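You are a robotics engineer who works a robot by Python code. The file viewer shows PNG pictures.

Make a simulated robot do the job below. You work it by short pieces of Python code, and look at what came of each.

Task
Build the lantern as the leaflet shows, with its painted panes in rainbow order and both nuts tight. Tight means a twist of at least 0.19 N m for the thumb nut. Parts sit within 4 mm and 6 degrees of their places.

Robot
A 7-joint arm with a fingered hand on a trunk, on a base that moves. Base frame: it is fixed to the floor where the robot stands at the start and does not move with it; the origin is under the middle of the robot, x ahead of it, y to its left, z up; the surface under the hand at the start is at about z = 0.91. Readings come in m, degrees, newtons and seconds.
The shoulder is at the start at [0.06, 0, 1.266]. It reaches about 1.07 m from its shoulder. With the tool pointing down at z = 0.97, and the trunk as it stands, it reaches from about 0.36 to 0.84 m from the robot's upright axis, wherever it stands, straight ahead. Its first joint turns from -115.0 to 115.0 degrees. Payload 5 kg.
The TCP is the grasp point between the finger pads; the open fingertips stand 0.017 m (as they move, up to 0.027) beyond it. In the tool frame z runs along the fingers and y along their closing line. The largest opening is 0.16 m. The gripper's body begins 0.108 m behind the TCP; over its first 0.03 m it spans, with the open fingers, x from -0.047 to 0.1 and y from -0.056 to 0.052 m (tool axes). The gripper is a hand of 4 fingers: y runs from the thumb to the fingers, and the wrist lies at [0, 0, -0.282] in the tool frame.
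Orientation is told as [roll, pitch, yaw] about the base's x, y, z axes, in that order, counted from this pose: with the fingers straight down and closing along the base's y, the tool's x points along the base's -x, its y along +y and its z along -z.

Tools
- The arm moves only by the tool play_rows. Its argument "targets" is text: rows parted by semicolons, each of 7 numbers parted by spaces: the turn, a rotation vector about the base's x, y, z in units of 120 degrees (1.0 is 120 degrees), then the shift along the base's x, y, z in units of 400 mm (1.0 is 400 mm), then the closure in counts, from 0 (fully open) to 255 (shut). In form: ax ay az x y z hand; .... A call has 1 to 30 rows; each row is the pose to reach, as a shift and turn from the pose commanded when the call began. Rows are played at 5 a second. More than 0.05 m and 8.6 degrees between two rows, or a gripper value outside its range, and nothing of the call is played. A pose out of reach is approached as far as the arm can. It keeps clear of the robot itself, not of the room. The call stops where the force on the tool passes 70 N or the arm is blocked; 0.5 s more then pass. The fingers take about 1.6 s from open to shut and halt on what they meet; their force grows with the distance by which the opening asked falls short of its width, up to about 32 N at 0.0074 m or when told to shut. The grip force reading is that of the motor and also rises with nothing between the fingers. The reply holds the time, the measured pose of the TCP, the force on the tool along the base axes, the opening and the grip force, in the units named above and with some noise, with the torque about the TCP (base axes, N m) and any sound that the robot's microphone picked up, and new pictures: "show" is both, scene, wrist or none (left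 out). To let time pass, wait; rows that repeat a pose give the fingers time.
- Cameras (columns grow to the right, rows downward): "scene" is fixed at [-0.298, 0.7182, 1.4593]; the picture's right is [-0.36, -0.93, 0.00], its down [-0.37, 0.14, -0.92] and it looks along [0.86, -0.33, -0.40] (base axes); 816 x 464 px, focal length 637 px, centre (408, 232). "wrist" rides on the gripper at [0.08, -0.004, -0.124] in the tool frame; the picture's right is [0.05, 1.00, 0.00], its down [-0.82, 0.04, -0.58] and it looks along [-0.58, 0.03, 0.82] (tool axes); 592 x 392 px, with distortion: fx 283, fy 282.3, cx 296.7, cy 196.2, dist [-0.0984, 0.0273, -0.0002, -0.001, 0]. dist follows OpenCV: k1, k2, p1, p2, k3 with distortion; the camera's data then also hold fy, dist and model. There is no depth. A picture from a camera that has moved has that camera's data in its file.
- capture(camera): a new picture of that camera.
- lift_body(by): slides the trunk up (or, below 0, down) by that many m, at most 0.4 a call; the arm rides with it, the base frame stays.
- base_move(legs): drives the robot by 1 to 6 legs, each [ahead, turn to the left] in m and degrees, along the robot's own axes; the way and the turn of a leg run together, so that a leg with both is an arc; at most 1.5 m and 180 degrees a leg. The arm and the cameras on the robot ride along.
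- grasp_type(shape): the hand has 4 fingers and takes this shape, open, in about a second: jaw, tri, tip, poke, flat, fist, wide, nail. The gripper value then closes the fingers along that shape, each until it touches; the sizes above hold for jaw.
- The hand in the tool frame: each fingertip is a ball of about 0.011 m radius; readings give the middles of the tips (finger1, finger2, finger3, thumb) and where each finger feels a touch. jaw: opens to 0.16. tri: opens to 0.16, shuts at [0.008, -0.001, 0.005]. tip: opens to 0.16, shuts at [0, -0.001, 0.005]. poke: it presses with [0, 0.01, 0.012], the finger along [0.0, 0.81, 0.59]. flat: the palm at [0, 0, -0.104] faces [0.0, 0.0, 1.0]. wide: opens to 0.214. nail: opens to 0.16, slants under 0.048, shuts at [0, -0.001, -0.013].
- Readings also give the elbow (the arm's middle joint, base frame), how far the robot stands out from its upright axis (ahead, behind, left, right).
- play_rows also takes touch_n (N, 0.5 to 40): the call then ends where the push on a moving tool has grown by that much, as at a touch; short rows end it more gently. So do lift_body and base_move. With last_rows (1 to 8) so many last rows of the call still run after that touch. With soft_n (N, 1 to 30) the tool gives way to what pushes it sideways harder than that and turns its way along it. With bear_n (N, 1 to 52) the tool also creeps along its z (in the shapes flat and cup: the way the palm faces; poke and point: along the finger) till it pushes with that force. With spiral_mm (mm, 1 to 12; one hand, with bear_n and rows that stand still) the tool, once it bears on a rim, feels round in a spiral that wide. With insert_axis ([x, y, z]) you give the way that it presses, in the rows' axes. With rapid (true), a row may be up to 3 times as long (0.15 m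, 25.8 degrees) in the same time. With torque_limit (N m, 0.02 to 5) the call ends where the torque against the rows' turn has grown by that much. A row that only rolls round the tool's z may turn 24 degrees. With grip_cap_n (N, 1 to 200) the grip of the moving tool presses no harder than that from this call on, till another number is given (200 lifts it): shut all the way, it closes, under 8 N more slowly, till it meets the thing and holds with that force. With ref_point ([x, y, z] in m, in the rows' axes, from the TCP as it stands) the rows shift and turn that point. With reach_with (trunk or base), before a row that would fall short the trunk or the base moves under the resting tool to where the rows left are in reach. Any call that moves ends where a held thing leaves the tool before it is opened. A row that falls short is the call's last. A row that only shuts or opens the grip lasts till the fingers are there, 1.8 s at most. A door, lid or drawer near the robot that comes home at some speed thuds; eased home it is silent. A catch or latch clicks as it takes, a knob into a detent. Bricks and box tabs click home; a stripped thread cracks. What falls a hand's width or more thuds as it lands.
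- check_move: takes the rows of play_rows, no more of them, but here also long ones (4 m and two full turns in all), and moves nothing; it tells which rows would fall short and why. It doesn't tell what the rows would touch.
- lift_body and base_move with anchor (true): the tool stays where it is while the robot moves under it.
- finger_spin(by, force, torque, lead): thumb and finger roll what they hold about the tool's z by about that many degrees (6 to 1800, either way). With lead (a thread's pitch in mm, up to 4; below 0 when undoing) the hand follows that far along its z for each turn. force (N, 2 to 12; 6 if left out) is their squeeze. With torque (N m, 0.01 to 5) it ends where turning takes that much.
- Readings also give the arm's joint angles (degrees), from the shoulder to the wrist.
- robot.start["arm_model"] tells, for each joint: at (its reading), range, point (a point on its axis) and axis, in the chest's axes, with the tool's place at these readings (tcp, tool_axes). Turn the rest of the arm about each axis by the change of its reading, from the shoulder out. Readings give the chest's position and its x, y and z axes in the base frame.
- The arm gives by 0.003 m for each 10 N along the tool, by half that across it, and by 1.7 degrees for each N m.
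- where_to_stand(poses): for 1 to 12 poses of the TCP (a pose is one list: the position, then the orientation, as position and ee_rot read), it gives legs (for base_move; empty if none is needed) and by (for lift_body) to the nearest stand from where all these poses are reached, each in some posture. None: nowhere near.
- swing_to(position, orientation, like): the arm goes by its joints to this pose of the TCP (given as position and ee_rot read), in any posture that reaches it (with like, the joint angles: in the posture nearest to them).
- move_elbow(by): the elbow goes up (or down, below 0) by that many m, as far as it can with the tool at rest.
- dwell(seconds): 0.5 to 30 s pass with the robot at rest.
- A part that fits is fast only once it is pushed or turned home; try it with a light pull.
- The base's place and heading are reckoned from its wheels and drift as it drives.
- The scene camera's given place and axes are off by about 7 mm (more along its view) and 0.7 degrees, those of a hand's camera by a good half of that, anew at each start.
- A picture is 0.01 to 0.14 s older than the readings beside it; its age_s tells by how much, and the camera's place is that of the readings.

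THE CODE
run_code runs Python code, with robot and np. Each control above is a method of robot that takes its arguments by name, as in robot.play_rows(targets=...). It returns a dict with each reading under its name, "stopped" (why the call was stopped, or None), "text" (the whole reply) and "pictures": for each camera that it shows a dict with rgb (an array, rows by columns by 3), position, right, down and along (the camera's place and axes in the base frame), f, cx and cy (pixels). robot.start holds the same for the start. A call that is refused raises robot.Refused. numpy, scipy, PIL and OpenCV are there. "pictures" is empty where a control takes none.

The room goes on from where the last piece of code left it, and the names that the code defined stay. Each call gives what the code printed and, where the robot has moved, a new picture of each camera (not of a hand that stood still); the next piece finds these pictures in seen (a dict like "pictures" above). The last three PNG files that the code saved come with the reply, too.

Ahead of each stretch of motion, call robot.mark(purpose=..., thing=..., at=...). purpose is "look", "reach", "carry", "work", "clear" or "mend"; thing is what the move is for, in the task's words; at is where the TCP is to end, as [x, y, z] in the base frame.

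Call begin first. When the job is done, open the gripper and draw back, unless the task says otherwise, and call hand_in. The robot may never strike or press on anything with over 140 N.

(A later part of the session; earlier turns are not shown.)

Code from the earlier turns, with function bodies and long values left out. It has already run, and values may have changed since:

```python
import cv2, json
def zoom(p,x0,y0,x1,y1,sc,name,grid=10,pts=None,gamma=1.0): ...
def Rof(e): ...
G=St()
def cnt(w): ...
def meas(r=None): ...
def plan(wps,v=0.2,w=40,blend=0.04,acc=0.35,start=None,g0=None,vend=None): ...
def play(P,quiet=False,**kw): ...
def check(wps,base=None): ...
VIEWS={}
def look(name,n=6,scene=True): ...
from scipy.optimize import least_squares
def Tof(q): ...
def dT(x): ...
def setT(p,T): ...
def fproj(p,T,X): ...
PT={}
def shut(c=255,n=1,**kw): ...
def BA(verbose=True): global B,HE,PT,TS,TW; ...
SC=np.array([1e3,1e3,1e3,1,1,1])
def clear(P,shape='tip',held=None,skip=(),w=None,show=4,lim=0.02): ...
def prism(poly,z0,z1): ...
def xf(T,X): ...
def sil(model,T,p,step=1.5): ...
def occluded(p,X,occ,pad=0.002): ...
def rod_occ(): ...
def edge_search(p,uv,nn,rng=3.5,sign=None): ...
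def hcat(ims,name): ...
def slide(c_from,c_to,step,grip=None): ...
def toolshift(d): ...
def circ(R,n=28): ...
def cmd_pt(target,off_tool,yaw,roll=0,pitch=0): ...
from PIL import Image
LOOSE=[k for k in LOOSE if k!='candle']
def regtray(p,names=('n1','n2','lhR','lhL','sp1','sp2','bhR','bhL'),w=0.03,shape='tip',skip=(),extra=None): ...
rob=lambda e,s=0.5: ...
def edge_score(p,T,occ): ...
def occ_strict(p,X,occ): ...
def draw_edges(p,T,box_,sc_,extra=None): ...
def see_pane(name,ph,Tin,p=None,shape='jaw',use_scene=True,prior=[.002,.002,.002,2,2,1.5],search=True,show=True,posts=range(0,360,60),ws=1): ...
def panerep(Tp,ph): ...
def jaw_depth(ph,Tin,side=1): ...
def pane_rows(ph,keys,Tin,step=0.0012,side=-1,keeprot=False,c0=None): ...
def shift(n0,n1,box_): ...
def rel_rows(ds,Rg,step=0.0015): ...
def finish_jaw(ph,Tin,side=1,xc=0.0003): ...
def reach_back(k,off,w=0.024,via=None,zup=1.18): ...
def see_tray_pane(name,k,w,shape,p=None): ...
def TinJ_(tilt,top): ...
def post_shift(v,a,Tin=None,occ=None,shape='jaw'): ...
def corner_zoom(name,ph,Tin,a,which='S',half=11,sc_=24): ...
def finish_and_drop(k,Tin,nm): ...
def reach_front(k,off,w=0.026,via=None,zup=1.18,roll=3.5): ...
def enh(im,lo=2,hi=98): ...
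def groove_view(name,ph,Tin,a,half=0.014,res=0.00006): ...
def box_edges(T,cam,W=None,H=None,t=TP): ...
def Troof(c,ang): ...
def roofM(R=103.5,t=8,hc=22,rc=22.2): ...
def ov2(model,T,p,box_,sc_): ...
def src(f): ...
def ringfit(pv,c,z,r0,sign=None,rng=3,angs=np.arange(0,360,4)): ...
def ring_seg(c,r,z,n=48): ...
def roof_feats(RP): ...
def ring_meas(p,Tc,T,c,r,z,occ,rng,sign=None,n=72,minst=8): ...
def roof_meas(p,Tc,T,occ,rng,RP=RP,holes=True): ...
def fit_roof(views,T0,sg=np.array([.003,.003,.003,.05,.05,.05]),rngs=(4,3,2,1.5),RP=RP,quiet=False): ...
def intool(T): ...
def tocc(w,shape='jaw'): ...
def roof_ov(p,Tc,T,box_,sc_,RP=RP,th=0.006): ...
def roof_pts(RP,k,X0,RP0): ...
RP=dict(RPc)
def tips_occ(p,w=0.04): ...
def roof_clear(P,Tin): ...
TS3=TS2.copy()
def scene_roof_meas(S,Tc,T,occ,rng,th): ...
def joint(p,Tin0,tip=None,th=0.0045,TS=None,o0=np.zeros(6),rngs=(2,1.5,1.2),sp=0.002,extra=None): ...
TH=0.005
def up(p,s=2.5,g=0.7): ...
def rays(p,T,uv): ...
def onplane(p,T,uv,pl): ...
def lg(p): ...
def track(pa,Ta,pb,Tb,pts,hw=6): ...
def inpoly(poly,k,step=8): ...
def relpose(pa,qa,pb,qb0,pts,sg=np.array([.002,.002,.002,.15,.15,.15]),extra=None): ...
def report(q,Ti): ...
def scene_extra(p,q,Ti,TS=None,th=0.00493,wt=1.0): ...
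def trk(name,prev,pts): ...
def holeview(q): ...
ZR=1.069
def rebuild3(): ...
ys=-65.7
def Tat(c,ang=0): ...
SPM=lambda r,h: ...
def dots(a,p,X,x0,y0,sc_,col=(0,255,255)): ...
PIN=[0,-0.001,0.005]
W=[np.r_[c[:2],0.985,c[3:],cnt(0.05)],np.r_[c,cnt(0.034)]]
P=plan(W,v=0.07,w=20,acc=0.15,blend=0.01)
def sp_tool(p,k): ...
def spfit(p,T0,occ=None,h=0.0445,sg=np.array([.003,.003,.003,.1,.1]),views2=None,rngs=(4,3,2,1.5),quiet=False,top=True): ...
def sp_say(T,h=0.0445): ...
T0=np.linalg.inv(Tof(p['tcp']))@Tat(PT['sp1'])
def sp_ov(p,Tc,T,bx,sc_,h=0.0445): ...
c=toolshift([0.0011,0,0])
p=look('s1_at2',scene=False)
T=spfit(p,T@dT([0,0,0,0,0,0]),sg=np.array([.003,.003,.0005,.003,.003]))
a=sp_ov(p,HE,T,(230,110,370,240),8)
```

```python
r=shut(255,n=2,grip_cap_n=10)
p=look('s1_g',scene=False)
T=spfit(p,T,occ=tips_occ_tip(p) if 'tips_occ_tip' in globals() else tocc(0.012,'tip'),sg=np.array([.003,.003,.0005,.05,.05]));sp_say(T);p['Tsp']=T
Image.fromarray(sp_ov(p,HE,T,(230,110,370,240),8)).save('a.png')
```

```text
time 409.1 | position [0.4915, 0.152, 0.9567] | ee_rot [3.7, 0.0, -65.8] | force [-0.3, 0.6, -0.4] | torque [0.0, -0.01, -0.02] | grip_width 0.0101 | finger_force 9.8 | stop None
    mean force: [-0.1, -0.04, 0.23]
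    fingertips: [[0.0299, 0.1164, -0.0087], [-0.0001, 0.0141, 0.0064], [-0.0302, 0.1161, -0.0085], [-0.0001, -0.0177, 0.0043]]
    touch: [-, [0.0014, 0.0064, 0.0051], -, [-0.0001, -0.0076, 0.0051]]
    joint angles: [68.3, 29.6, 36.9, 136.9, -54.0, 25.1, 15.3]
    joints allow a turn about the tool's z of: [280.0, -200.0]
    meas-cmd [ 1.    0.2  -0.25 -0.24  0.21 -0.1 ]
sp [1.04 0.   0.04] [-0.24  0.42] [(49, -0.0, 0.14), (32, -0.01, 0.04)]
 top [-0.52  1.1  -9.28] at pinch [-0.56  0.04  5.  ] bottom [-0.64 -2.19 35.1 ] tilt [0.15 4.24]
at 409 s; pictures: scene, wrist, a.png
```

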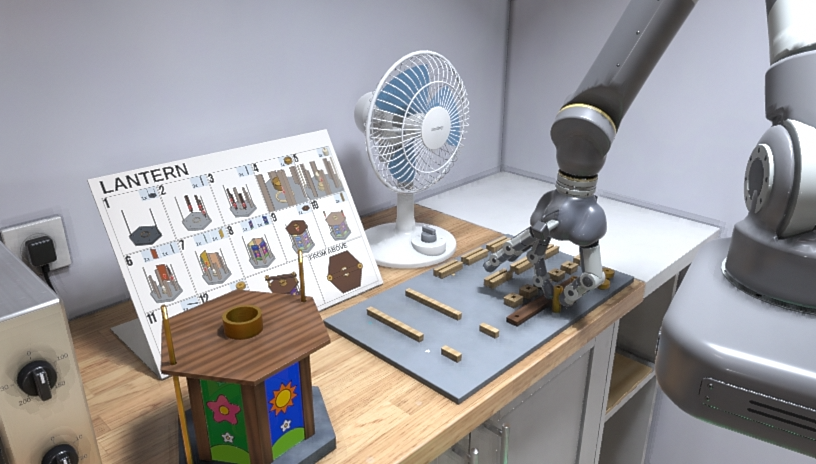

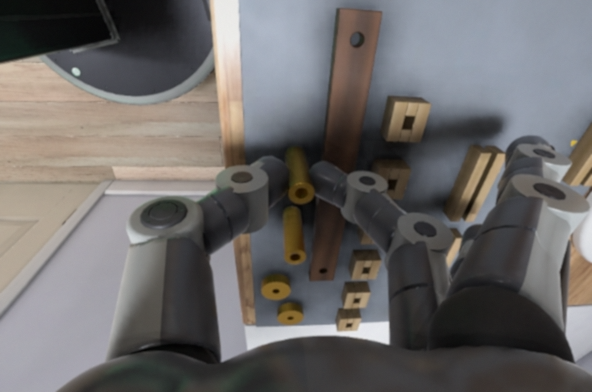

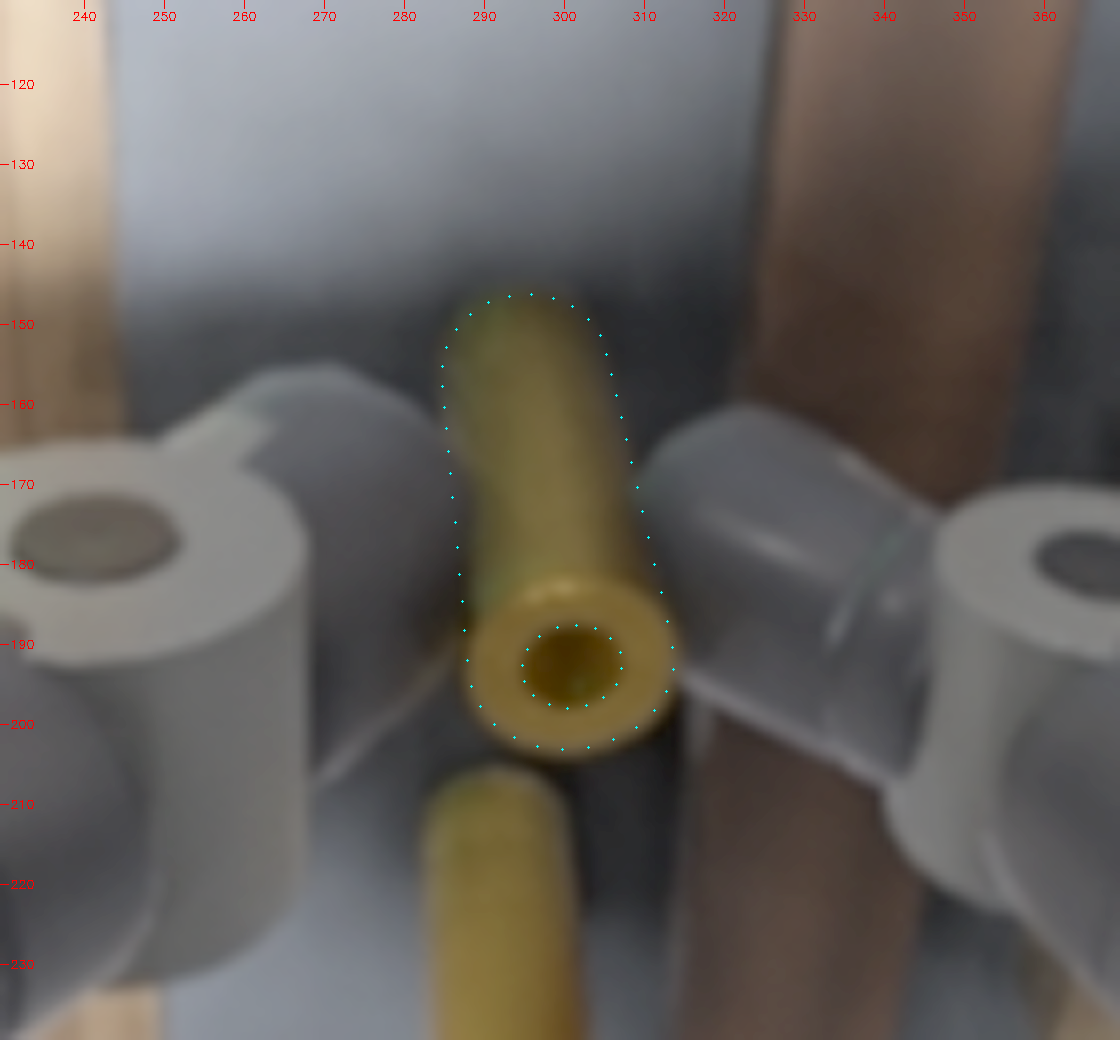

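```python
LOOSE.remove('sp1');rebuild3()
ZTIP=1.1395;HS=0.0445
TinS=p['Tsp'].copy()
def sp_cmd(k,gap,Tin,yaw,o):
    """command that stands the spacer upright, its bottom 'gap' above rod k's tip"""
    n=Tin[:3,2]
    s=least_squares(lambda e:(Rof([e[0],e[1],yaw])@n)[:2],[4,0]);e=np.r_[s.x,yaw]
    bot=Tin[:3,3]-n*HS
    return np.r_[np.r_[PT[k][:2],ZTIP+gap]-Rof(e)@bot,e]-o
o_l=np.array([0.0015,0.0005,-0.0005,-0.2,0,-0.1])
c=sp_cmd('rt180',0.008,TinS,ys,o_l);print(c)
robot.mark(purpose='carry',thing='spacer',at=[float(PT['rt180'][0]),float(PT['rt180'][1]),1.105])
W=[np.r_[G.cmd[:2],1.07,G.cmd[3:],255],np.r_[0.42,0.42,1.205,c[3:],255],np.r_[c[0]+0.004,c[1]-0.02,1.205,c[3:],255],np.r_[c,255]]
P=plan(W,v=0.22,w=40,acc=0.3,blend=[0.05,0.08,0.018])
held=[np.r_[0,0,z,0.007] for z in np.arange(-0.005,0.032,0.006)]
clear(P,'tip',held=held,w=0.012,show=8,lim=0.03);check(W);print(len(P))
r=play(P)
p=look('s1_a')
T=spfit(p,TinS,occ=tocc(0.012,'tip'),sg=np.array([.003,.003,.0005,.05,.05]));sp_say(T);p['Tsp']=T
Tw=Tof(p['tcp'])
a=sp_ov(p,HE,T,(250,90,350,220),8);dots(a,setT(p,Tw@HE),ring_seg(PT['rt180'],0.003,ZTIP,12)[0],250,90,8,(255,0,0))
hcat([a,sp_ov(p['S'],TS3,Tw@T,(130,245,195,330),12)],'a.png')
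```

```text
[  0.33395291   0.74247747   1.18316805   4.44725207   0.15458622
 -65.6       ]
clear(21 rows): ['held-counter 4.2@0', 'held-rod180 5.5@20', 'held-bar 9.8@0', 'f2-bar 13.0@0', 'thumb-counter 24.9@0', 'f2-counter 26.3@0', 'f2-rod180 29.7@20', 'thumb-rod180 29.8@20']
every row is in reach
fingertips at the last pose, as now bent (base frame): [[0.427, 0.817, 1.201], [0.348, 0.749, 1.179], [0.452, 0.762, 1.201], [0.319, 0.736, 1.179]]
21
time 415.3 | position [0.335, 0.7425, 1.1833] | ee_rot [4.5, 0.2, -66.0] | force [-0.6, 0.9, -0.4] | torque [-0.05, -0.01, 0.03] | grip_width 0.0099 | finger_force 10.2 | stop None
    fingertips: [[0.0303, 0.0949, 0.0042], [-0.0001, 0.0141, 0.0064], [-0.0297, 0.0995, 0.0028], [-0.0001, -0.0177, 0.0043]]
    touch: [-, [0.0008, 0.007, 0.0049], -, [0.0003, -0.0071, 0.005]]
    joint angles: [-18.2, 36.9, 27.1, 75.1, -44.3, 82.3, 36.0]
    joints allow a turn about the tool's z of: [150.0, -210.0]
    meas-cmd [ 1.05  0.02  0.13  0.05  0.05 -0.4 ]
sp [0.13 0.26 0.  ] [-0.15  0.51] [(55, 0.09, 0.26), (32, 0.03, 0.08)]
 top [-0.34  1.32 -9.26] at pinch [-0.36  0.13  5.  ] bottom [-0.4  -2.38 35.08] tilt [0.08 4.77]
at 415 s; pictures: scene, wrist, a.png
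```

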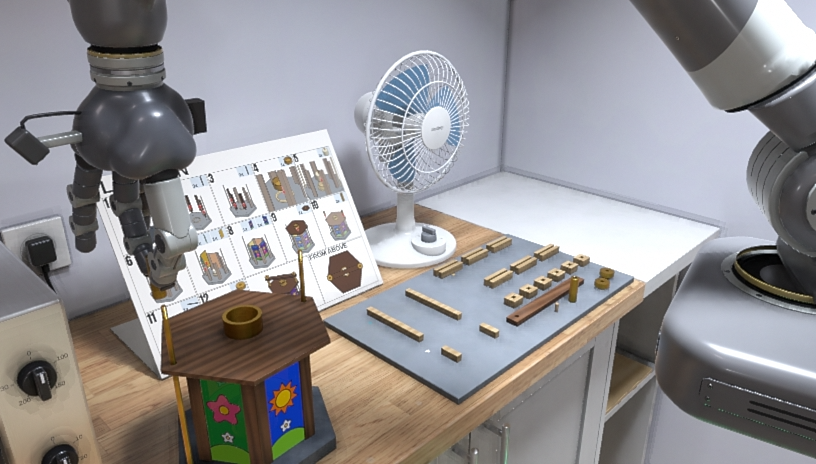

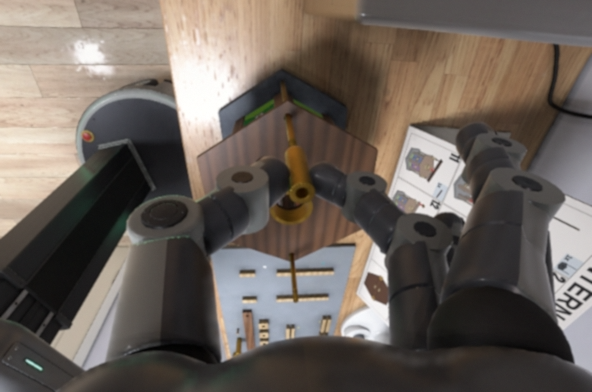

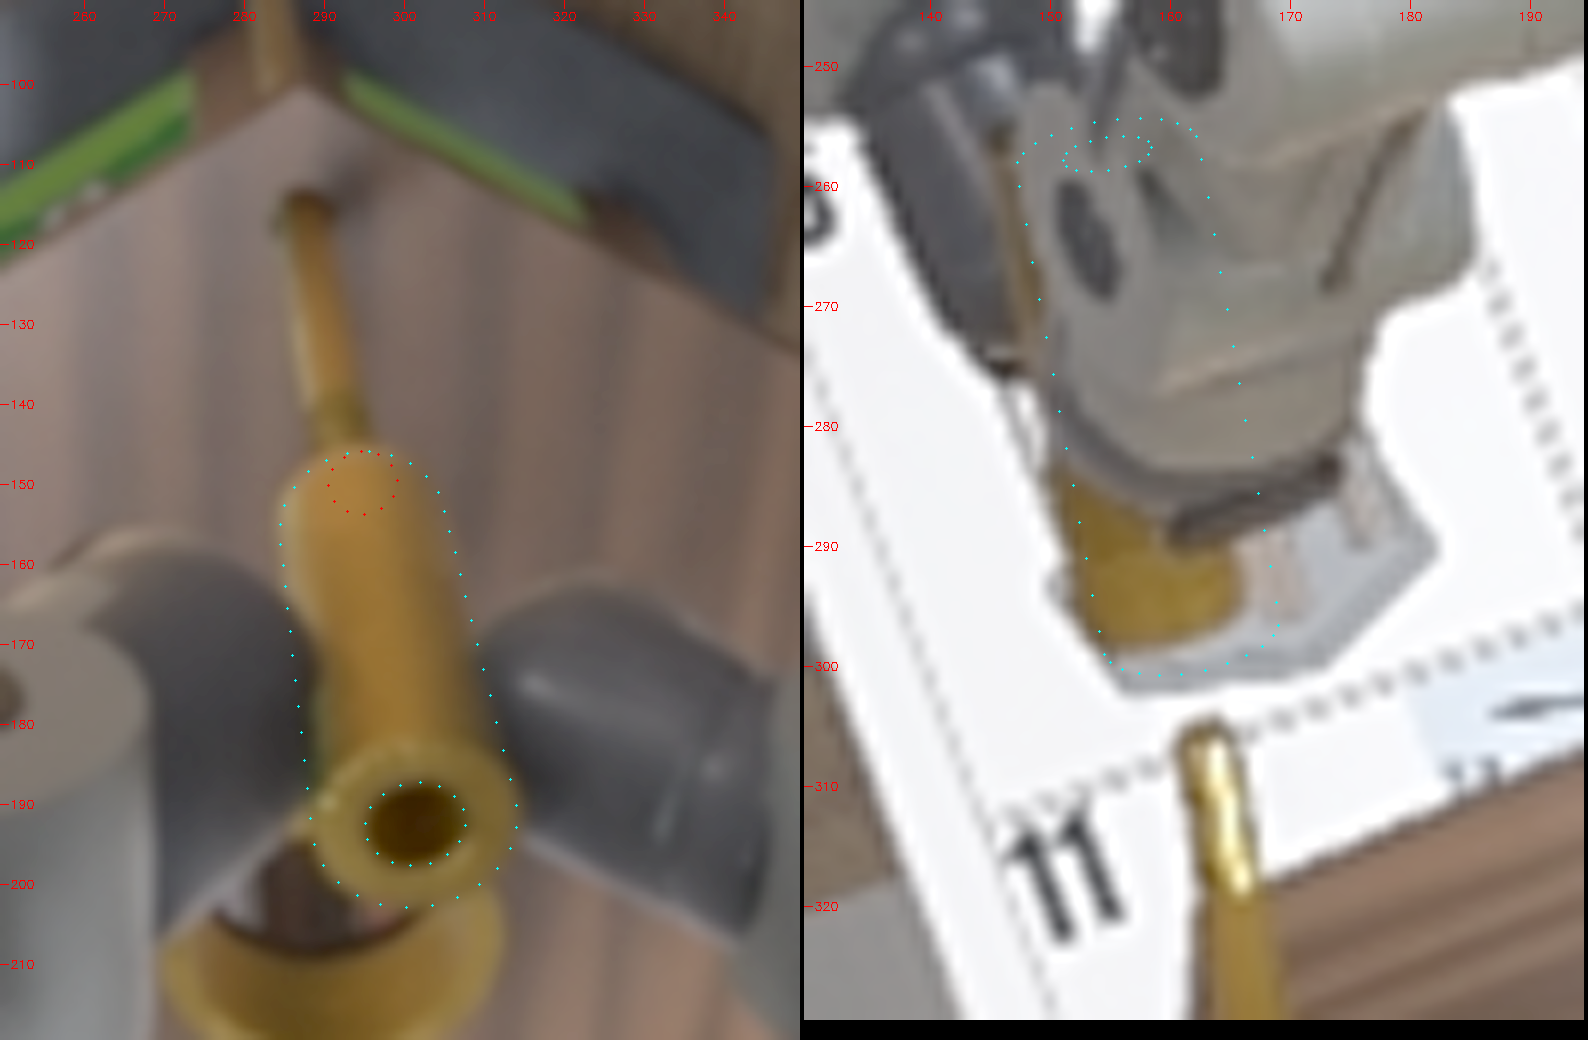

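```python
# roof pose at rest, from the unobstructed scene picture
Sr=VIEWS['s1_h']['S'];TRF=Troof([B[0],B[1],ZR],B[3]);x=np.zeros(4)
for rng in(2,1.5,1.2):
    Tx=lambda x:Troof([B[0]+x[0],B[1]+x[1],ZR+x[2]],B[3]+x[3])
    Dsn=scene_roof_meas(Sr,TS3,Tx(x),np.vstack([rod_occ(),[[B[0],B[1],ZR+0.015,0.024]]]),rng,TH)
    s=least_squares(lambda x:np.concatenate([x/[.0005,.0005,.001,.3]]+[rob(((fproj(Sr,TS3,xf(Tx(x),m[0]))-m[1])*m[2]).sum(1))*m[3] for m in Dsn.values()]),x,x_scale=[.001,.001,.001,.3]);x=s.x
TRF=Tx(x);print('roof at rest',x*[1e3,1e3,1e3,1]);ZR=TRF[2,3]
def sil_meas(q,Tc,M,T,oc,rng,sign,pad=0.001,minst=6,norm=25,step=1.5,keep=None):
    pv=setT(q,Tc);s_=sil(M,T,pv,step)
    if len(s_)==0: return None
    H_,W_=q['rgb'].shape[:2];ok=(s_[:,3]>5)&(s_[:,3]<W_-6)&(s_[:,4]>5)&(s_[:,4]<H_-6)
    if oc is not None: ok&=~occluded(pv,xf(T,s_[:,:3]),oc,pad)
    if keep is not None: ok&=keep(s_)
    s_=s_[ok]
    if len(s_)==0: return None
    o,st=edge_search(pv,s_[:,3:5],s_[:,5:7],rng,sign);k=st>minst
    if k.sum()==0: return None
    return s_[k,:3],s_[k,3:5]+o[k,None]*s_[k,5:7],s_[k,5:7],np.minimum(st[k]/norm,1)
def eres(q,Tc,T,m): return ((fproj(q,Tc,xf(T,m[0]))-m[1])*m[2]).sum(1)
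def estat(e): return (len(e),round(float(np.median(e)),2),round(float(np.median(np.abs(e))),2))
YB=[-0.5,-0.3,0.8]
def sp_joint(p,Tin0,o0,rods=('rt180','rt0'),rngs=(4,3,2,1.5),kz=-0.036,extra_occ=None,zlo=None):
    q0=p['tcp']+o0;x=np.zeros(14);sg=np.r_[[0.002]*3,[0.12]*3,[0.002]*3,0.05,0.05,0.0004,0.0004,0.002]
    M=SPM(7.0,HS*1e3);oct_=tocc(0.012,'tip')
    F=lambda x:(Tof(q0+x[:6]),Tin0@dT(np.r_[x[6:11],0]),TRF@dT([x[11],x[12],0,0,0,x[13]]))
    for rng in rngs:
        Tt,Ti,Tr=F(x);Tc=Tt@HE;D=[]
        ocw=np.vstack([np.c_[xf(Tt,oct_[:,:3]),oct_[:,3]+0.002],np.c_[xf(Tt@Ti,np.array([[0,0,-z] for z in np.linspace(0,HS,9)])),np.full(9,0.0075)]])
        if extra_occ is not None: ocw=np.vstack([ocw,extra_occ])
        D.append(('sp_w','hand',sil_meas(p,HE,M,Ti,oct_,min(rng,2.5),YB)))
        D.append(('sp_h','hand',ring_meas(p,HE,Ti,(0,0),0.0034,0,oct_,2,sign=np.ones(3)/1.73,n=32)))
        D.append(('sp_s','scene',sil_meas(p['S'],TS3,M,Tt@Ti,None,rng,[0,0,1.],step=1,keep=lambda s_:s_[:,2]<kz)))
        for k in rods:
            z0=(ZR+0.006 if zlo is None else zlo.get(k,ZR+0.006))
            D.append((k,'world',sil_meas(p,Tc,[prism(np.array(circ(2.8,16))+PT[k][:2]*1e3,z0*1e3,ZTIP*1e3-2)],np.eye(4),ocw,rng,None,keep=lambda s_:(s_[:,2]>z0+0.001)&(s_[:,2]<ZTIP-0.003))))
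        for k,m in roof_meas(p,Tc,Tr,np.vstack([ocw,rod_occ()]),rng,RP,holes=False).items(): D.append((k,'roof',m))
        D=[d for d in D if d[2] is not None]
        def res(x,det=False):
            Tt,Ti,Tr=F(x);E=[]
            for k,f,m in D:
                E.append(eres(p,HE,Ti,m) if f=='hand' else eres(p['S'],TS3,Tt@Ti,m) if f=='scene' else eres(p,Tt@HE,np.eye(4) if f=='world' else Tr,m))
            if det: return {d[0]:estat(e) for d,e in zip(D,E)}
            return np.concatenate([x/sg]+[rob(e)*d[2][3]/(1.2 if d[1]=='roof' else 0.7) for d,e in zip(D,E)])
        s=least_squares(res,x,x_scale=sg);x=s.x
    Tt,Ti,Tr=F(x);print('true-tcp',((o0+x[:6])*SC).round(2),res(x,True));sp_say(Ti)
    p['true']=q0+x[:6];p['Tsp']=Ti;G.true=p['true'];G.o=G.true-G.cmd;Tw=Tt@Ti;b=xf(Tw,np.array([[0,0,-HS]]))[0]
    k=min(('rt0','rt180'),key=lambda k:np.linalg.norm(PT[k][:2]-b[:2]))
    print(' bottom-tip',((b-np.r_[PT[k][:2],ZTIP])*1e3).round(2),'top',((Tw[:2,3]-PT[k][:2])*1e3).round(2),'tilt',np.degrees(Tw[:2,2]).round(2))
    return Tt,Ti,D
def sp_show(p,Tt,Ti,D,k,sbox):
    a=sp_ov(p,HE,Ti,(255,90,345,220),8)
    for n,f,m in D:
        if f in('world','roof'): dots(a,setT(p,Tt@HE),xf(np.eye(4) if f=='world' else TRF,m[0][::2]),255,90,8,(255,0,0))
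    hcat([a,sp_ov(p['S'],TS3,Tt@Ti,sbox,14)],'a.png')
p=VIEWS['s1_a']
Tt,Ti,D=sp_joint(p,p['Tsp'],np.array([0.001,0.0015,0.001,0,0,0]))
sp_show(p,Tt,Ti,D,'rt180',(135,260,190,330))
```

```text
roof at rest [ 0.2768158  -0.12011355 -0.14579576  0.08960249]
true-tcp [ 0.57  1.81  2.08 -0.01 -0.01 -0.06] {'sp_w': (55, 0.08, 0.15), 'sp_h': (32, 0.04, 0.09), 'sp_s': (27, 0.11, 0.21), 'rt180': (34, 0.01, 0.34), 'rt0': (41, 0.29, 0.29), 'e0': (23, -0.02, 0.06), 'e1': (4, 0.18, 0.18), 'e2': (37, -0.22, 0.34), 'e3': (40, 0.1, 0.23), 'e4': (4, 0.39, 0.39), 'e5': (18, 0.05, 0.08), 'ro': (33, 0.07, 0.08), 'ri': (33, 0.16, 0.16)}
 top [-0.08  1.3  -9.65] at pinch [-0.07  0.09  5.  ] bottom [-0.04 -2.35 34.7 ] tilt [-0.05  4.69]
 bottom-tip [-0.17  1.88 11.1 ] top [0.05 1.78] tilt [ 0.29 -0.13]
at 415 s; pictures: a.png
```

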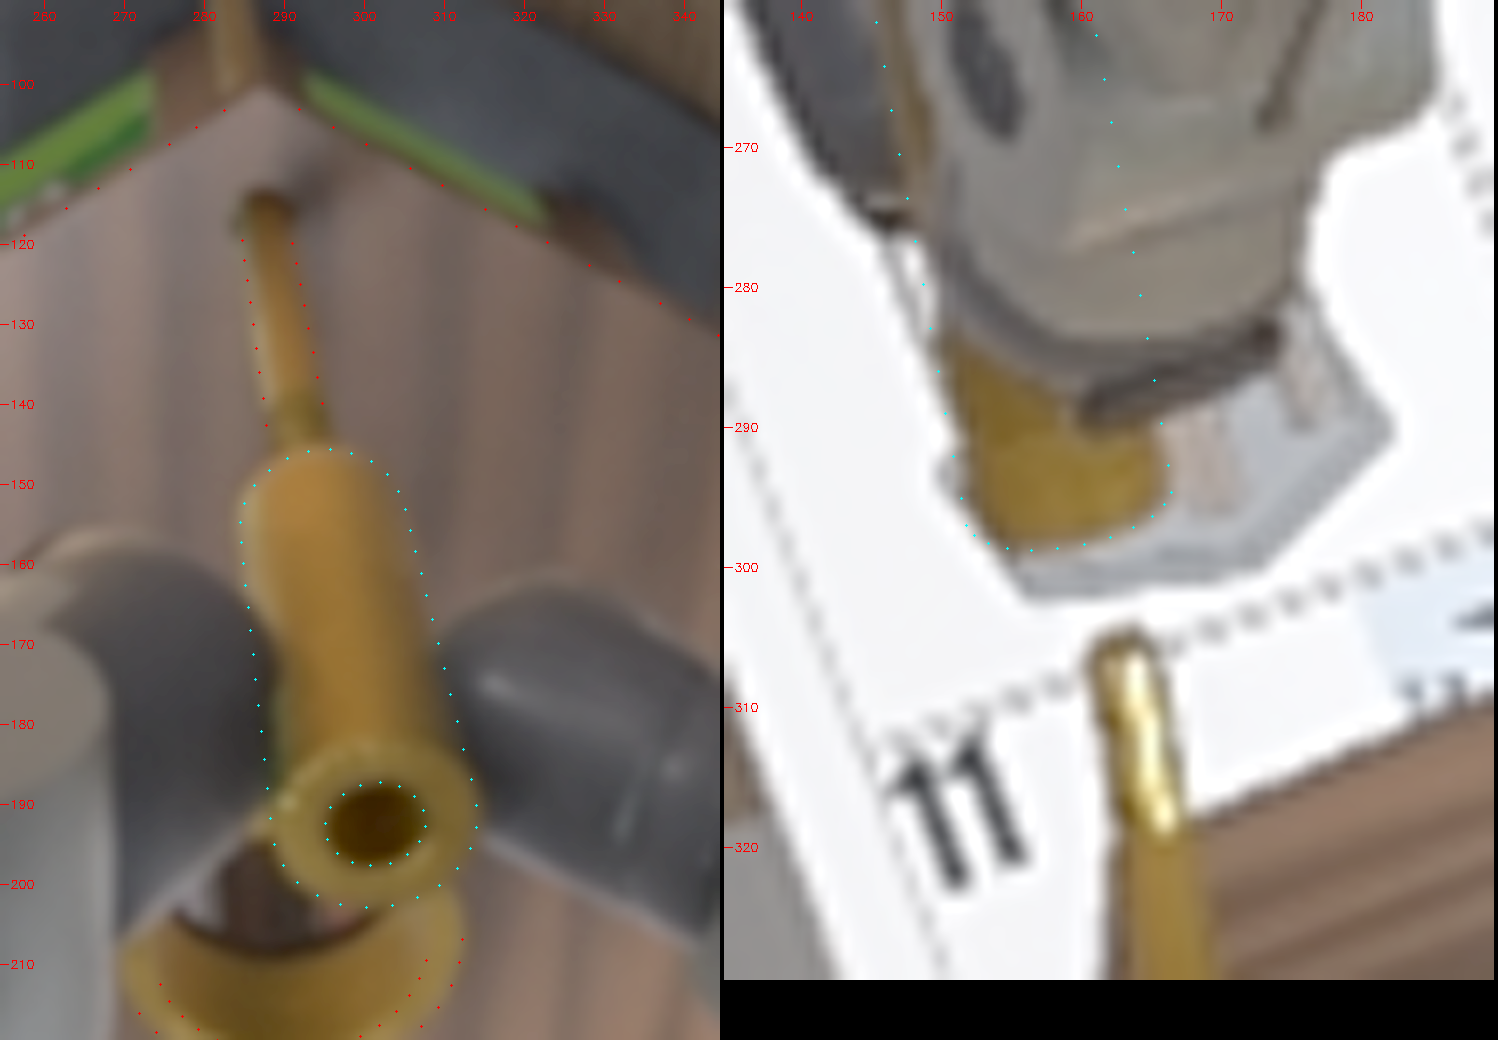

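```python
c=G.cmd+np.array([0.0001,-0.0017,-0.0085,0,0,0])
r=play(slide(G.cmd,c,0.003,255),quiet=True)
pp=p;p=look('s1_b')
Tt,Ti,D=sp_joint(p,pp['Tsp'],pp['true']-pp['tcp'],rngs=(3,2,1.5))
sp_show(p,Tt,Ti,D,'rt180',(135,260,190,330))
```

```text
true-tcp [ 0.46 -0.39  1.46 -0.03  0.   -0.01] {'sp_w': (56, 0.11, 0.17), 'sp_h': (32, 0.0, 0.13), 'sp_s': (27, 0.29, 0.35), 'rt180': (31, 0.09, 0.14), 'rt0': (36, 0.23, 0.23), 'e0': (25, 0.04, 0.06), 'e1': (3, 0.04, 0.04), 'e2': (39, -0.31, 0.4), 'e3': (42, 0.17, 0.25), 'e4': (3, 0.32, 0.32), 'e5': (20, 0.14, 0.14), 'ro': (39, 0.06, 0.08), 'ri': (31, 0.1, 0.11)}
 top [-0.01  1.35 -9.73] at pinch [-0.02  0.1   5.  ] bottom [-0.05 -2.41 34.61] tilt [0.06 4.83]
 bottom-tip [-0.55 -0.25  2.56] top [-0.24 -0.24] tilt [0.39 0.02]
at 416 s; pictures: scene, wrist, a.png
```

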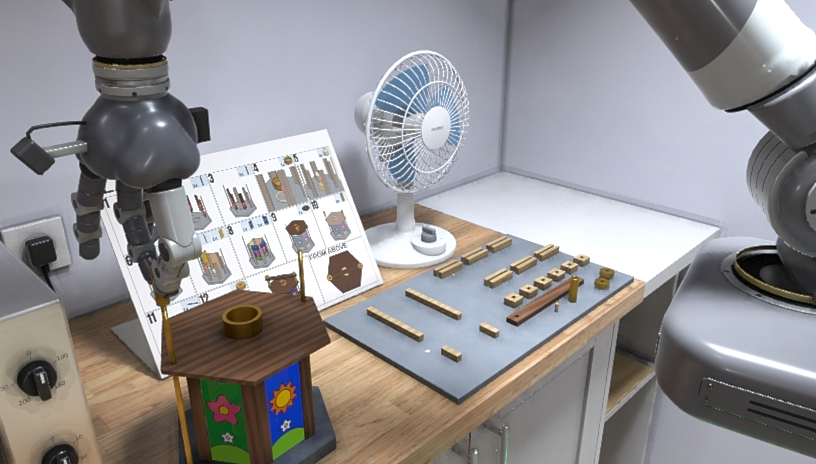

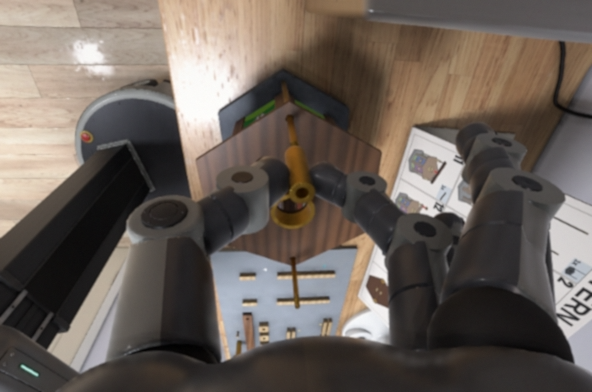

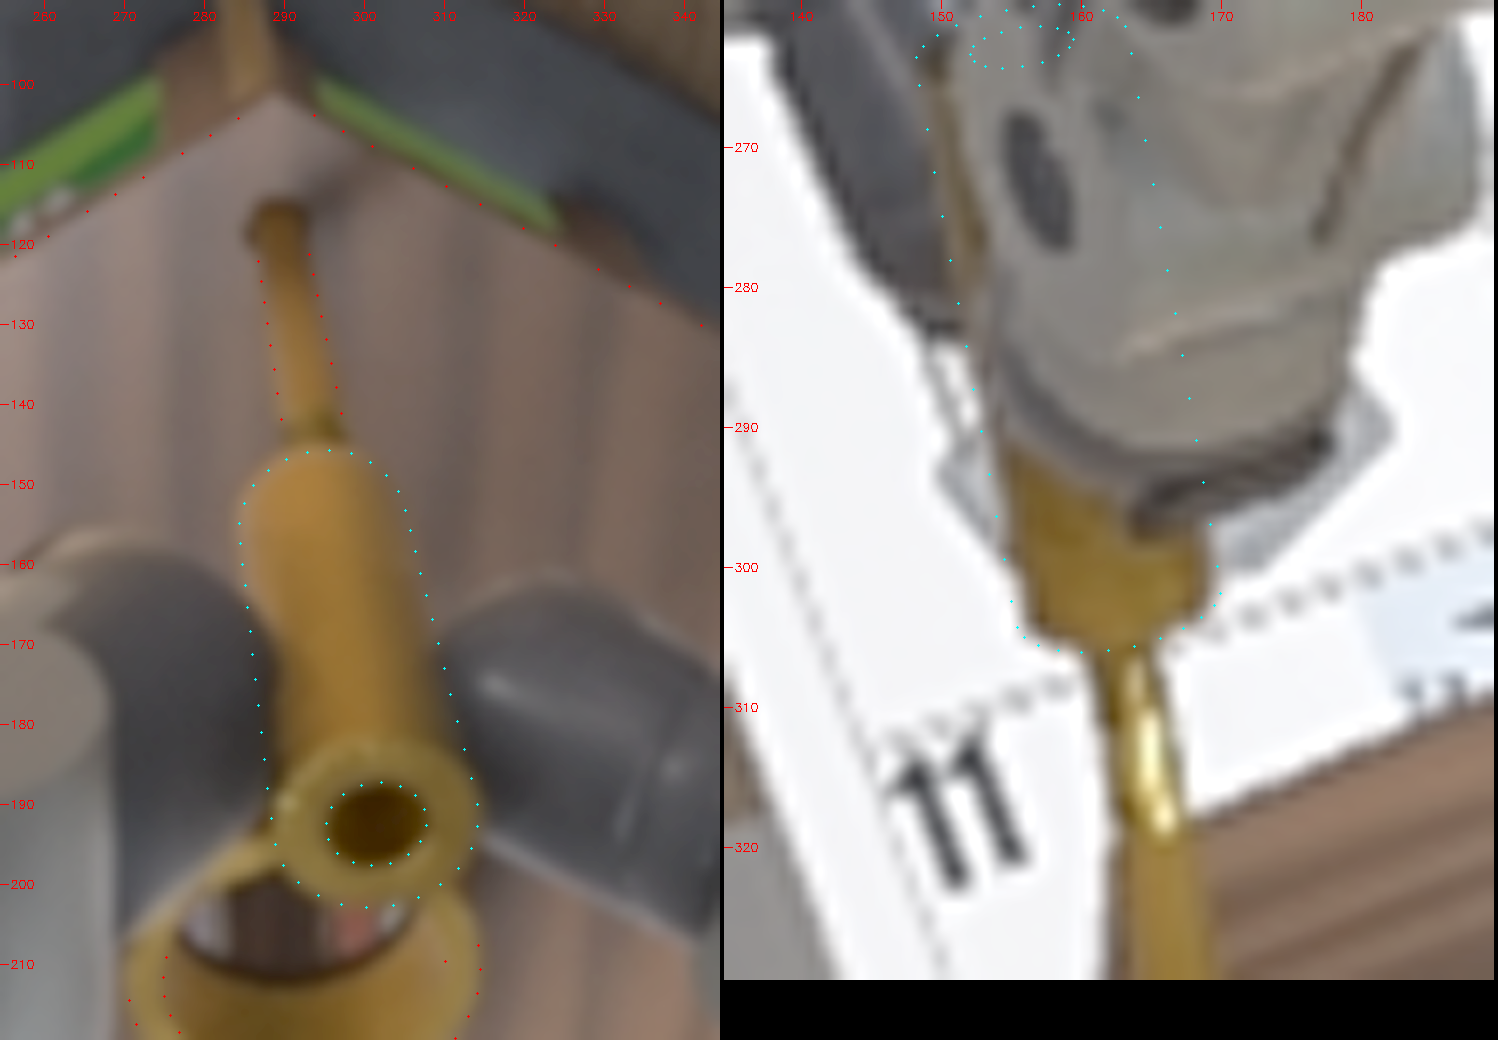

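```python
c1=G.cmd+np.array([0.00045,0.0002,-0.0015,0,0,0]);c2=c1+np.array([0,0,-0.020,0,0,0]);c3=c2+np.array([0,0,-0.047,0,0,0]);c4=c3+np.array([0,0,-0.007,0,0,0])
z0=meas()[2]
r=play([np.r_[c1,255]]+slide(c1,c2,0.0025,255)+slide(c2,c3,0.005,255)+slide(c3,c4,0.0015,255),touch_n=3)
print('went',(z0-meas()[2])*1e3)
pp=p;p=look('s1_c')
hcat([zoom(p,240,90,360,240,6,None,10,gamma=0.7),zoom(p['S'],120,270,220,390,8,None,10,gamma=0.7)],'a.png')
```

```text
time 422.0 | position [0.3355, 0.7422, 1.1035] | ee_rot [4.5, 0.2, -66.0] | force [-0.5, -0.7, 1.4] | torque [-0.02, 0.04, -0.02] | grip_width 0.0099 | finger_force 10.4 | stop stopped in row 25: the force on the tool changed by as much as was asked; the commanded pose now lies on the row's line, as far along as the tool got
    fingertips: [[0.0303, 0.0949, 0.0042], [-0.0001, 0.0141, 0.0064], [-0.0297, 0.0995, 0.0028], [-0.0004, -0.0172, 0.0038]]
    touch: [-, [0.0011, 0.0068, 0.0054], -, [0.0006, -0.006, 0.0032]]
    joint angles: [-17.5, 41.3, 27.3, 80.7, -44.0, 71.1, 43.0]
    joints allow a turn about the tool's z of: [230.0, -220.0]
    stopped in row 25: the force on the tool changed by as much as was asked; the commanded pose now lies on the row's line, as far along as the tool got
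    meas-cmd [0. 0. 0. 0. 0. 0.]
went 71.80000000000008
at 422 s; pictures: scene, wrist, a.png
```

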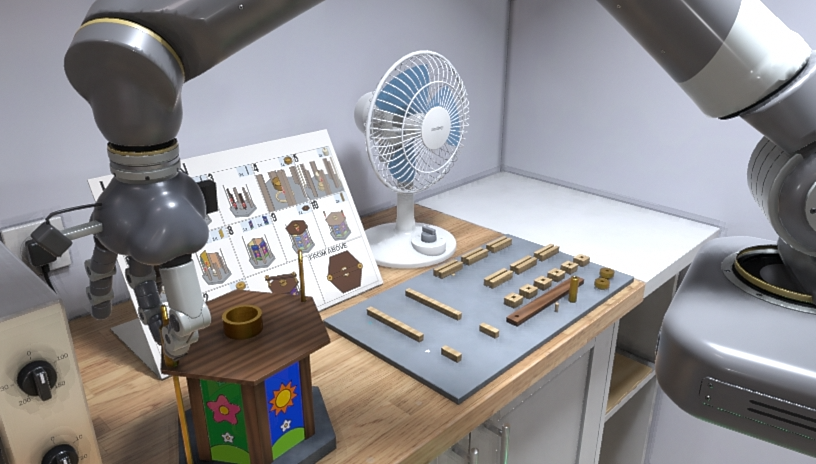

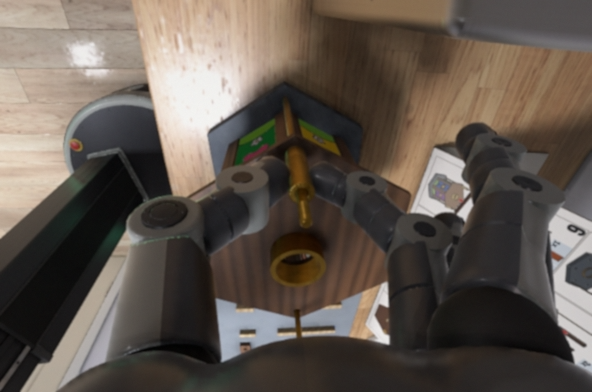

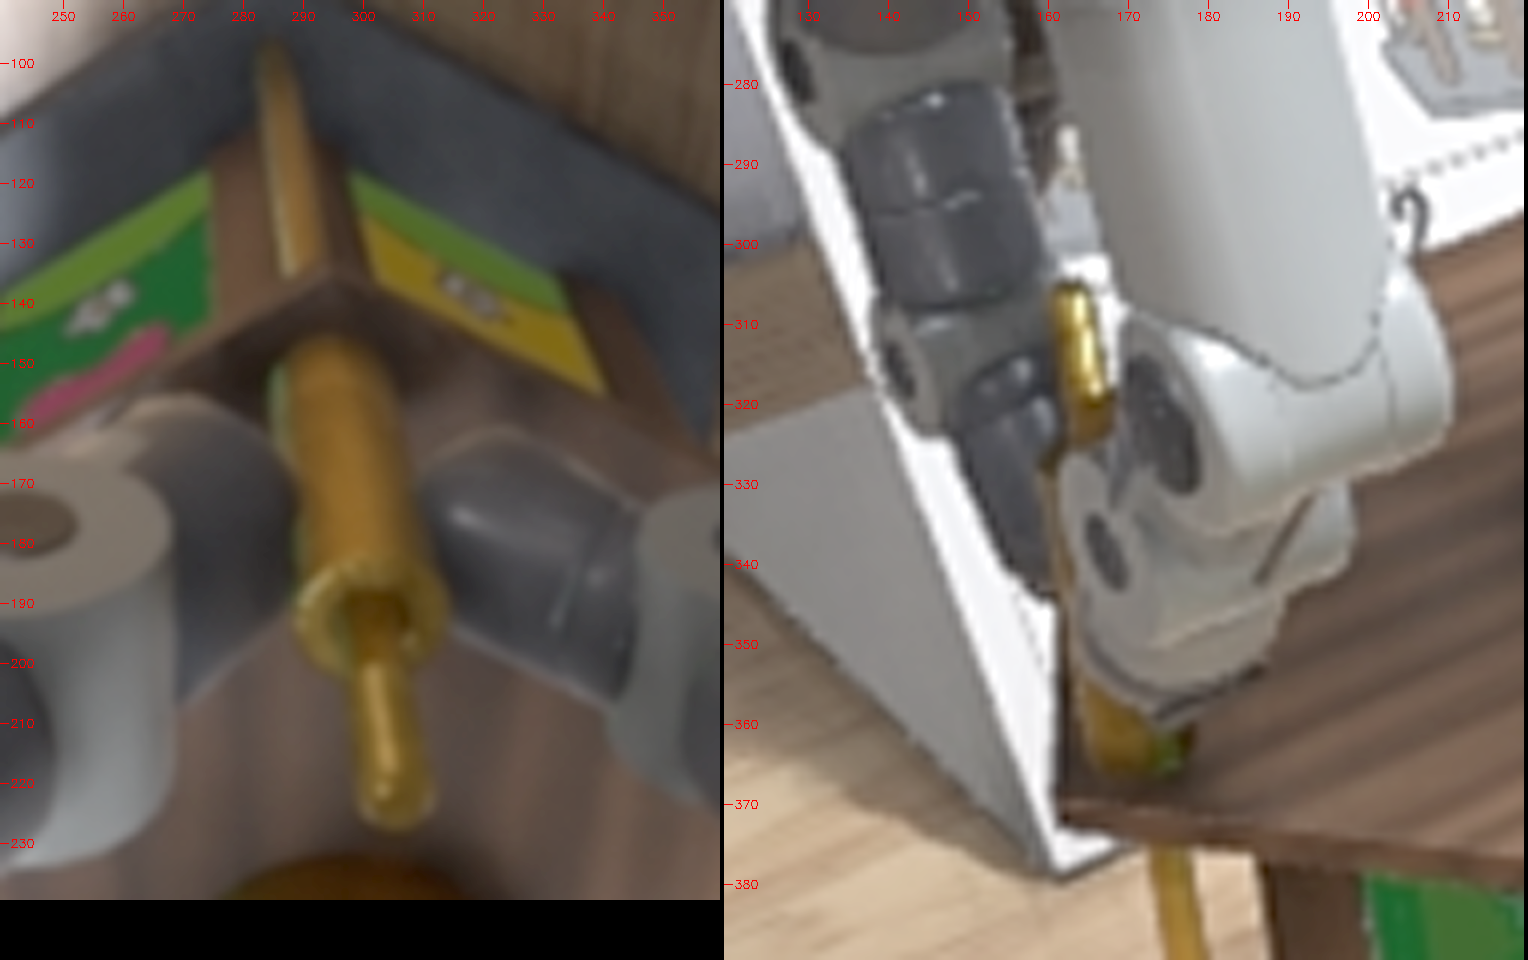

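```python
robot.mark(purpose='clear',thing='spacer',at=[float(G.cmd[0]),float(G.cmd[1]),1.18])
r=play([np.r_[G.cmd,cnt(0.03)]],quiet=True);print(r['grip_width'],r['fingertips'],r['force'])
robot.mark(purpose='reach',thing='spacer',at=[float(PT['sp2'][0]),float(PT['sp2'][1]),0.958])
c=VIEWS['s1_at2']['cmd'].copy();c[:2]+=(PT['sp2']-PT['sp1'])[:2];c[2]+=0.0008
W=[np.r_[G.cmd[:2],1.19,G.cmd[3:],cnt(0.032)],np.r_[0.41,0.44,1.19,c[3:],cnt(0.034)],np.r_[c[:2],1.06,c[3:],cnt(0.034)],np.r_[c,cnt(0.034)]]
P=plan(W,v=0.22,w=40,acc=0.3,blend=[0.018,0.08,0.05]);clear(P,'tip',show=8,lim=0.03);print(len(P))
r=play(P)
p=look('s2_at')
T=spfit(p,np.linalg.inv(Tof(p['tcp']))@Tat(PT['sp2']),sg=np.array([.003,.003,.0015,.003,.003]),rngs=(6,4,3,2,1.5));sp_say(T)
a=sp_ov(p,HE,T,(230,110,370,240),7)
Image.fromarray(a).save('a.png')
zoom(p['S'],130,280,350,420,6,'b.png',10,gamma=0.7)
```

```text
0.0298 [[0.03, 0.122, -0.0128], [-0.0002, 0.0245, 0.0069], [-0.0303, 0.1239, -0.0143], [0.0001, -0.0277, 0.0033]] [-0.4, -0.5, -0.1]
clear(24 rows): ['f2-bar 8.7@23', 'f2-sp2 9.8@22', 'f2-rod180 11.8@0', 'thumb-sp2 12.2@22', 'thumb-rod180 13.4@0', 'thumb-counter 19.1@23', 'thumb-roof 21.8@0', 'f2-counter 22.1@23']
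24
time 428.8 | position [0.5132, 0.1027, 0.956] | ee_rot [3.9, -0.2, -65.5] | force [0.0, -0.4, 0.8] | torque [0.0, 0.03, 0.01] | grip_width 0.0321 | finger_force 0.0 | stop None
    fingertips: [[0.0292, 0.1244, -0.0153], [0.0003, 0.0269, 0.0071], [-0.0302, 0.1238, -0.0155], [0.0005, -0.0293, 0.0044]]
    joint angles: [44.0, 26.2, 2.6, 133.4, -2.3, 19.4, -37.2]
    joints allow a turn about the tool's z of: [290.0, -190.0]
    meas-cmd [ 2.28 -3.49 -1.75 -0.04  0.01  0.2 ]
sp [ 0.9  -1.49 -0.71] [-0.   -0.02] [(79, 0.34, 0.34), (32, 0.05, 0.05)]
 top [  3.18   1.35 -10.59] at pinch [3.23 0.29 5.  ] bottom [ 3.33 -1.66 33.81] tilt [-0.19  3.88]
at 429 s; pictures: scene, wrist, a.png, b.png
```

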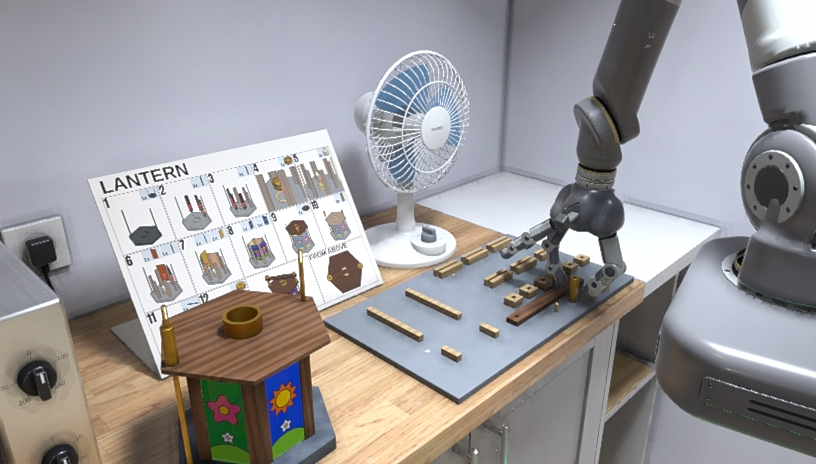

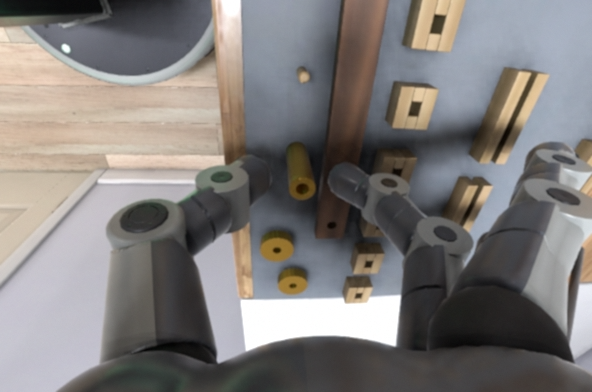

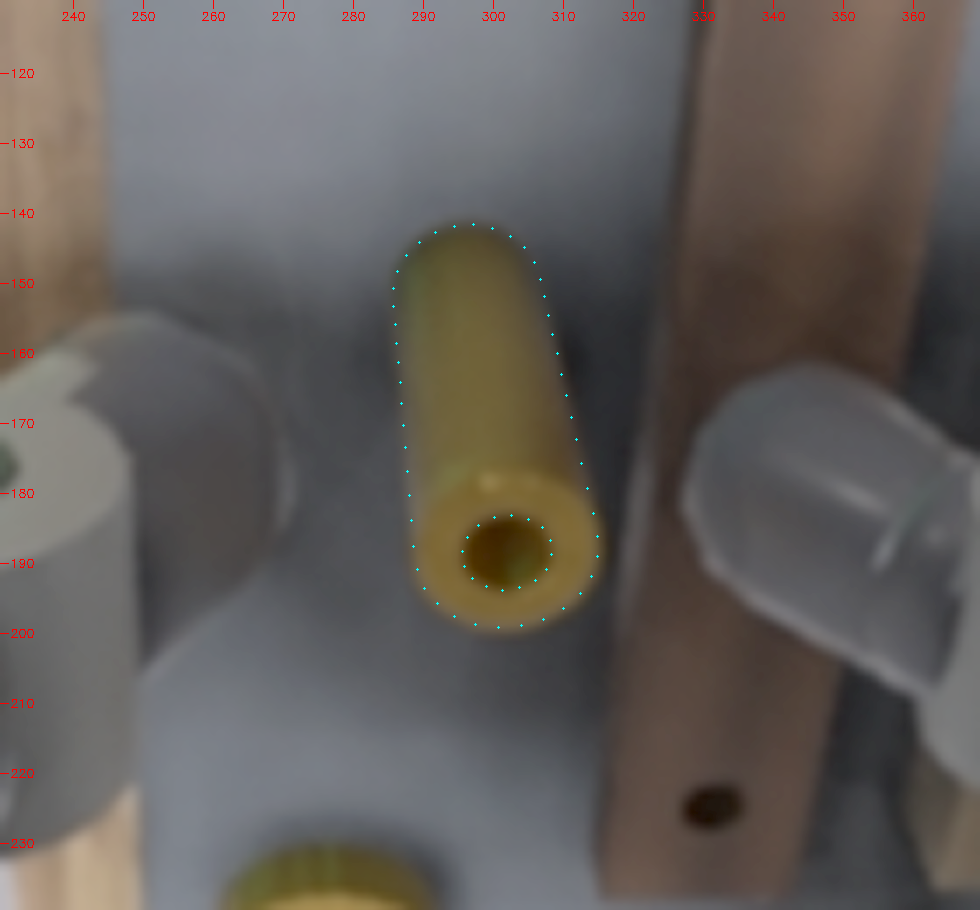

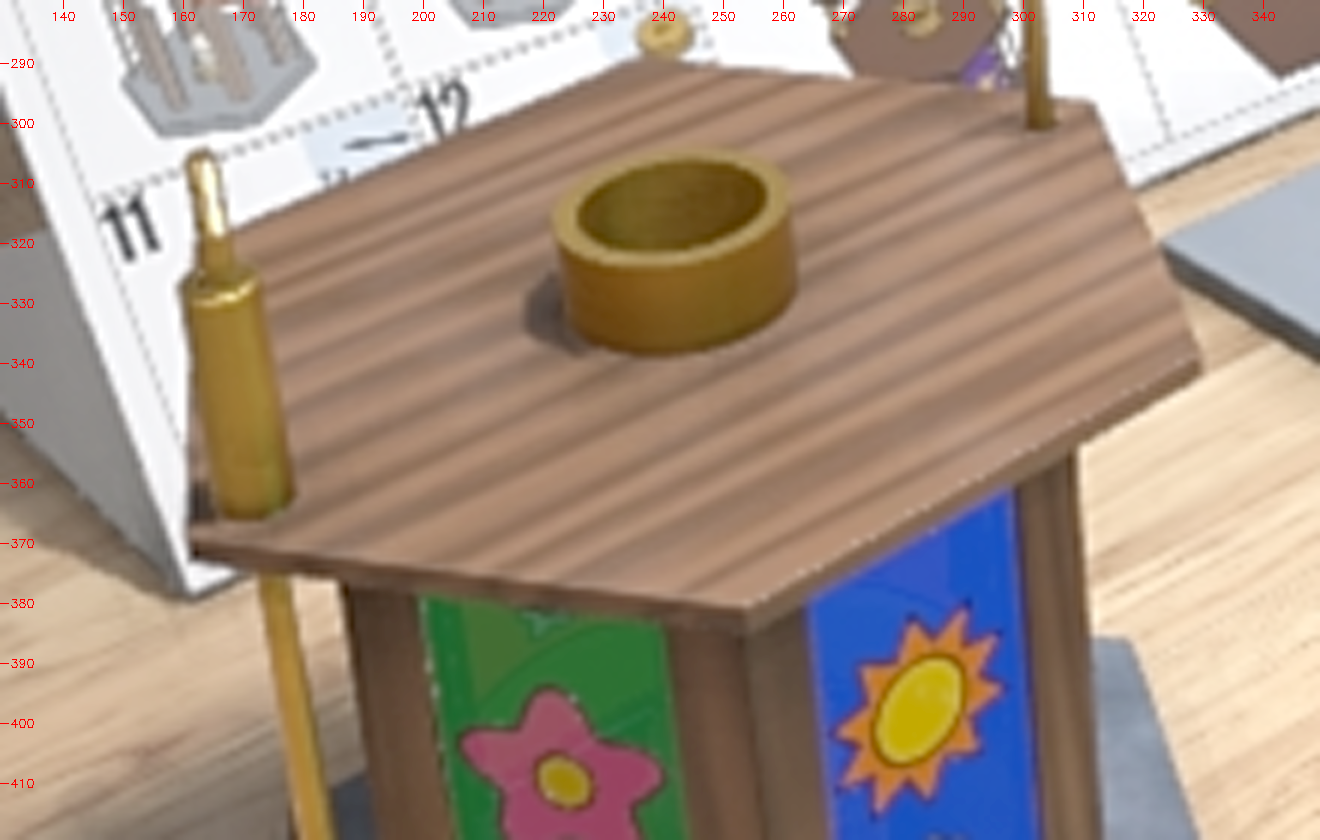

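```python
c=toolshift([0.0027,0.0008,0])
r=play([np.r_[(c+G.cmd)/2,cnt(0.029)],np.r_[c,cnt(0.025)]],quiet=True)
p=look('s2_at2',scene=False)
T0=T.copy();T0[:3,3]-=[0.003,0.0008,0]
T=spfit(p,T0,sg=np.array([.003,.003,.001,.003,.003]));sp_say(T);print(p['tips'][[1,3]])
if abs(T[0,3])<1.0e-3 and abs((T[1,3]+T[1,2]*(0.005-T[2,3])/T[2,2])+0.0007)<1.2e-3:
    r=shut(255,n=2,grip_cap_n=10)
    p=look('s2_g',scene=False)
    T=spfit(p,T,occ=tocc(0.012,'tip'),sg=np.array([.003,.003,.0005,.05,.05]));sp_say(T);p['Tsp']=T
Image.fromarray(sp_ov(p,HE,T,(230,110,370,240),7)).save('a.png')
```

```text
sp [ 0.38 -0.3  -0.24] [-0.   -0.01] [(80, 0.3, 0.3), (32, 0.04, 0.06)]
 top [ -0.25   0.76 -10.33] at pinch [-0.2  -0.28  5.  ] bottom [-0.11 -2.25 34.06] tilt [-0.19  3.88]
[[-0.0007  0.0185  0.0051]
 [-0.0001 -0.0238  0.0028]]
time 431.4 | position [0.5134, 0.1059, 0.9552] | ee_rot [3.9, -0.2, -65.5] | force [-0.1, 0.7, -0.5] | torque [-0.01, -0.03, 0.02] | grip_width 0.0107 | finger_force 9.9 | stop None
    mean force: [-0.04, -0.08, 0.1]
    fingertips: [[0.0301, 0.1052, 0.0007], [0.0011, 0.0141, 0.0058], [-0.0297, 0.1079, -0.0016], [0.0003, -0.0175, 0.0036]]
    touch: [-, [0.0013, 0.0065, 0.0051], -, [0.0009, -0.0079, 0.004]]
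    joint angles: [43.5, 26.2, 2.5, 133.6, -2.3, 19.2, -36.7]
    joints allow a turn about the tool's z of: [290.0, -190.0]
    meas-cmd [ 2.87 -3.08 -2.59 -0.04  0.01  0.2 ]
sp [ 0.   -0.4   0.04] [-0.26  0.27] [(57, 0.06, 0.19), (32, -0.06, 0.07)]
 top [ -0.62   0.59 -10.39] at pinch [-0.6  -0.54  5.  ] bottom [-0.57 -2.69 33.99] tilt [-0.06  4.23]
at 431 s; pictures: scene, wrist, a.png
```

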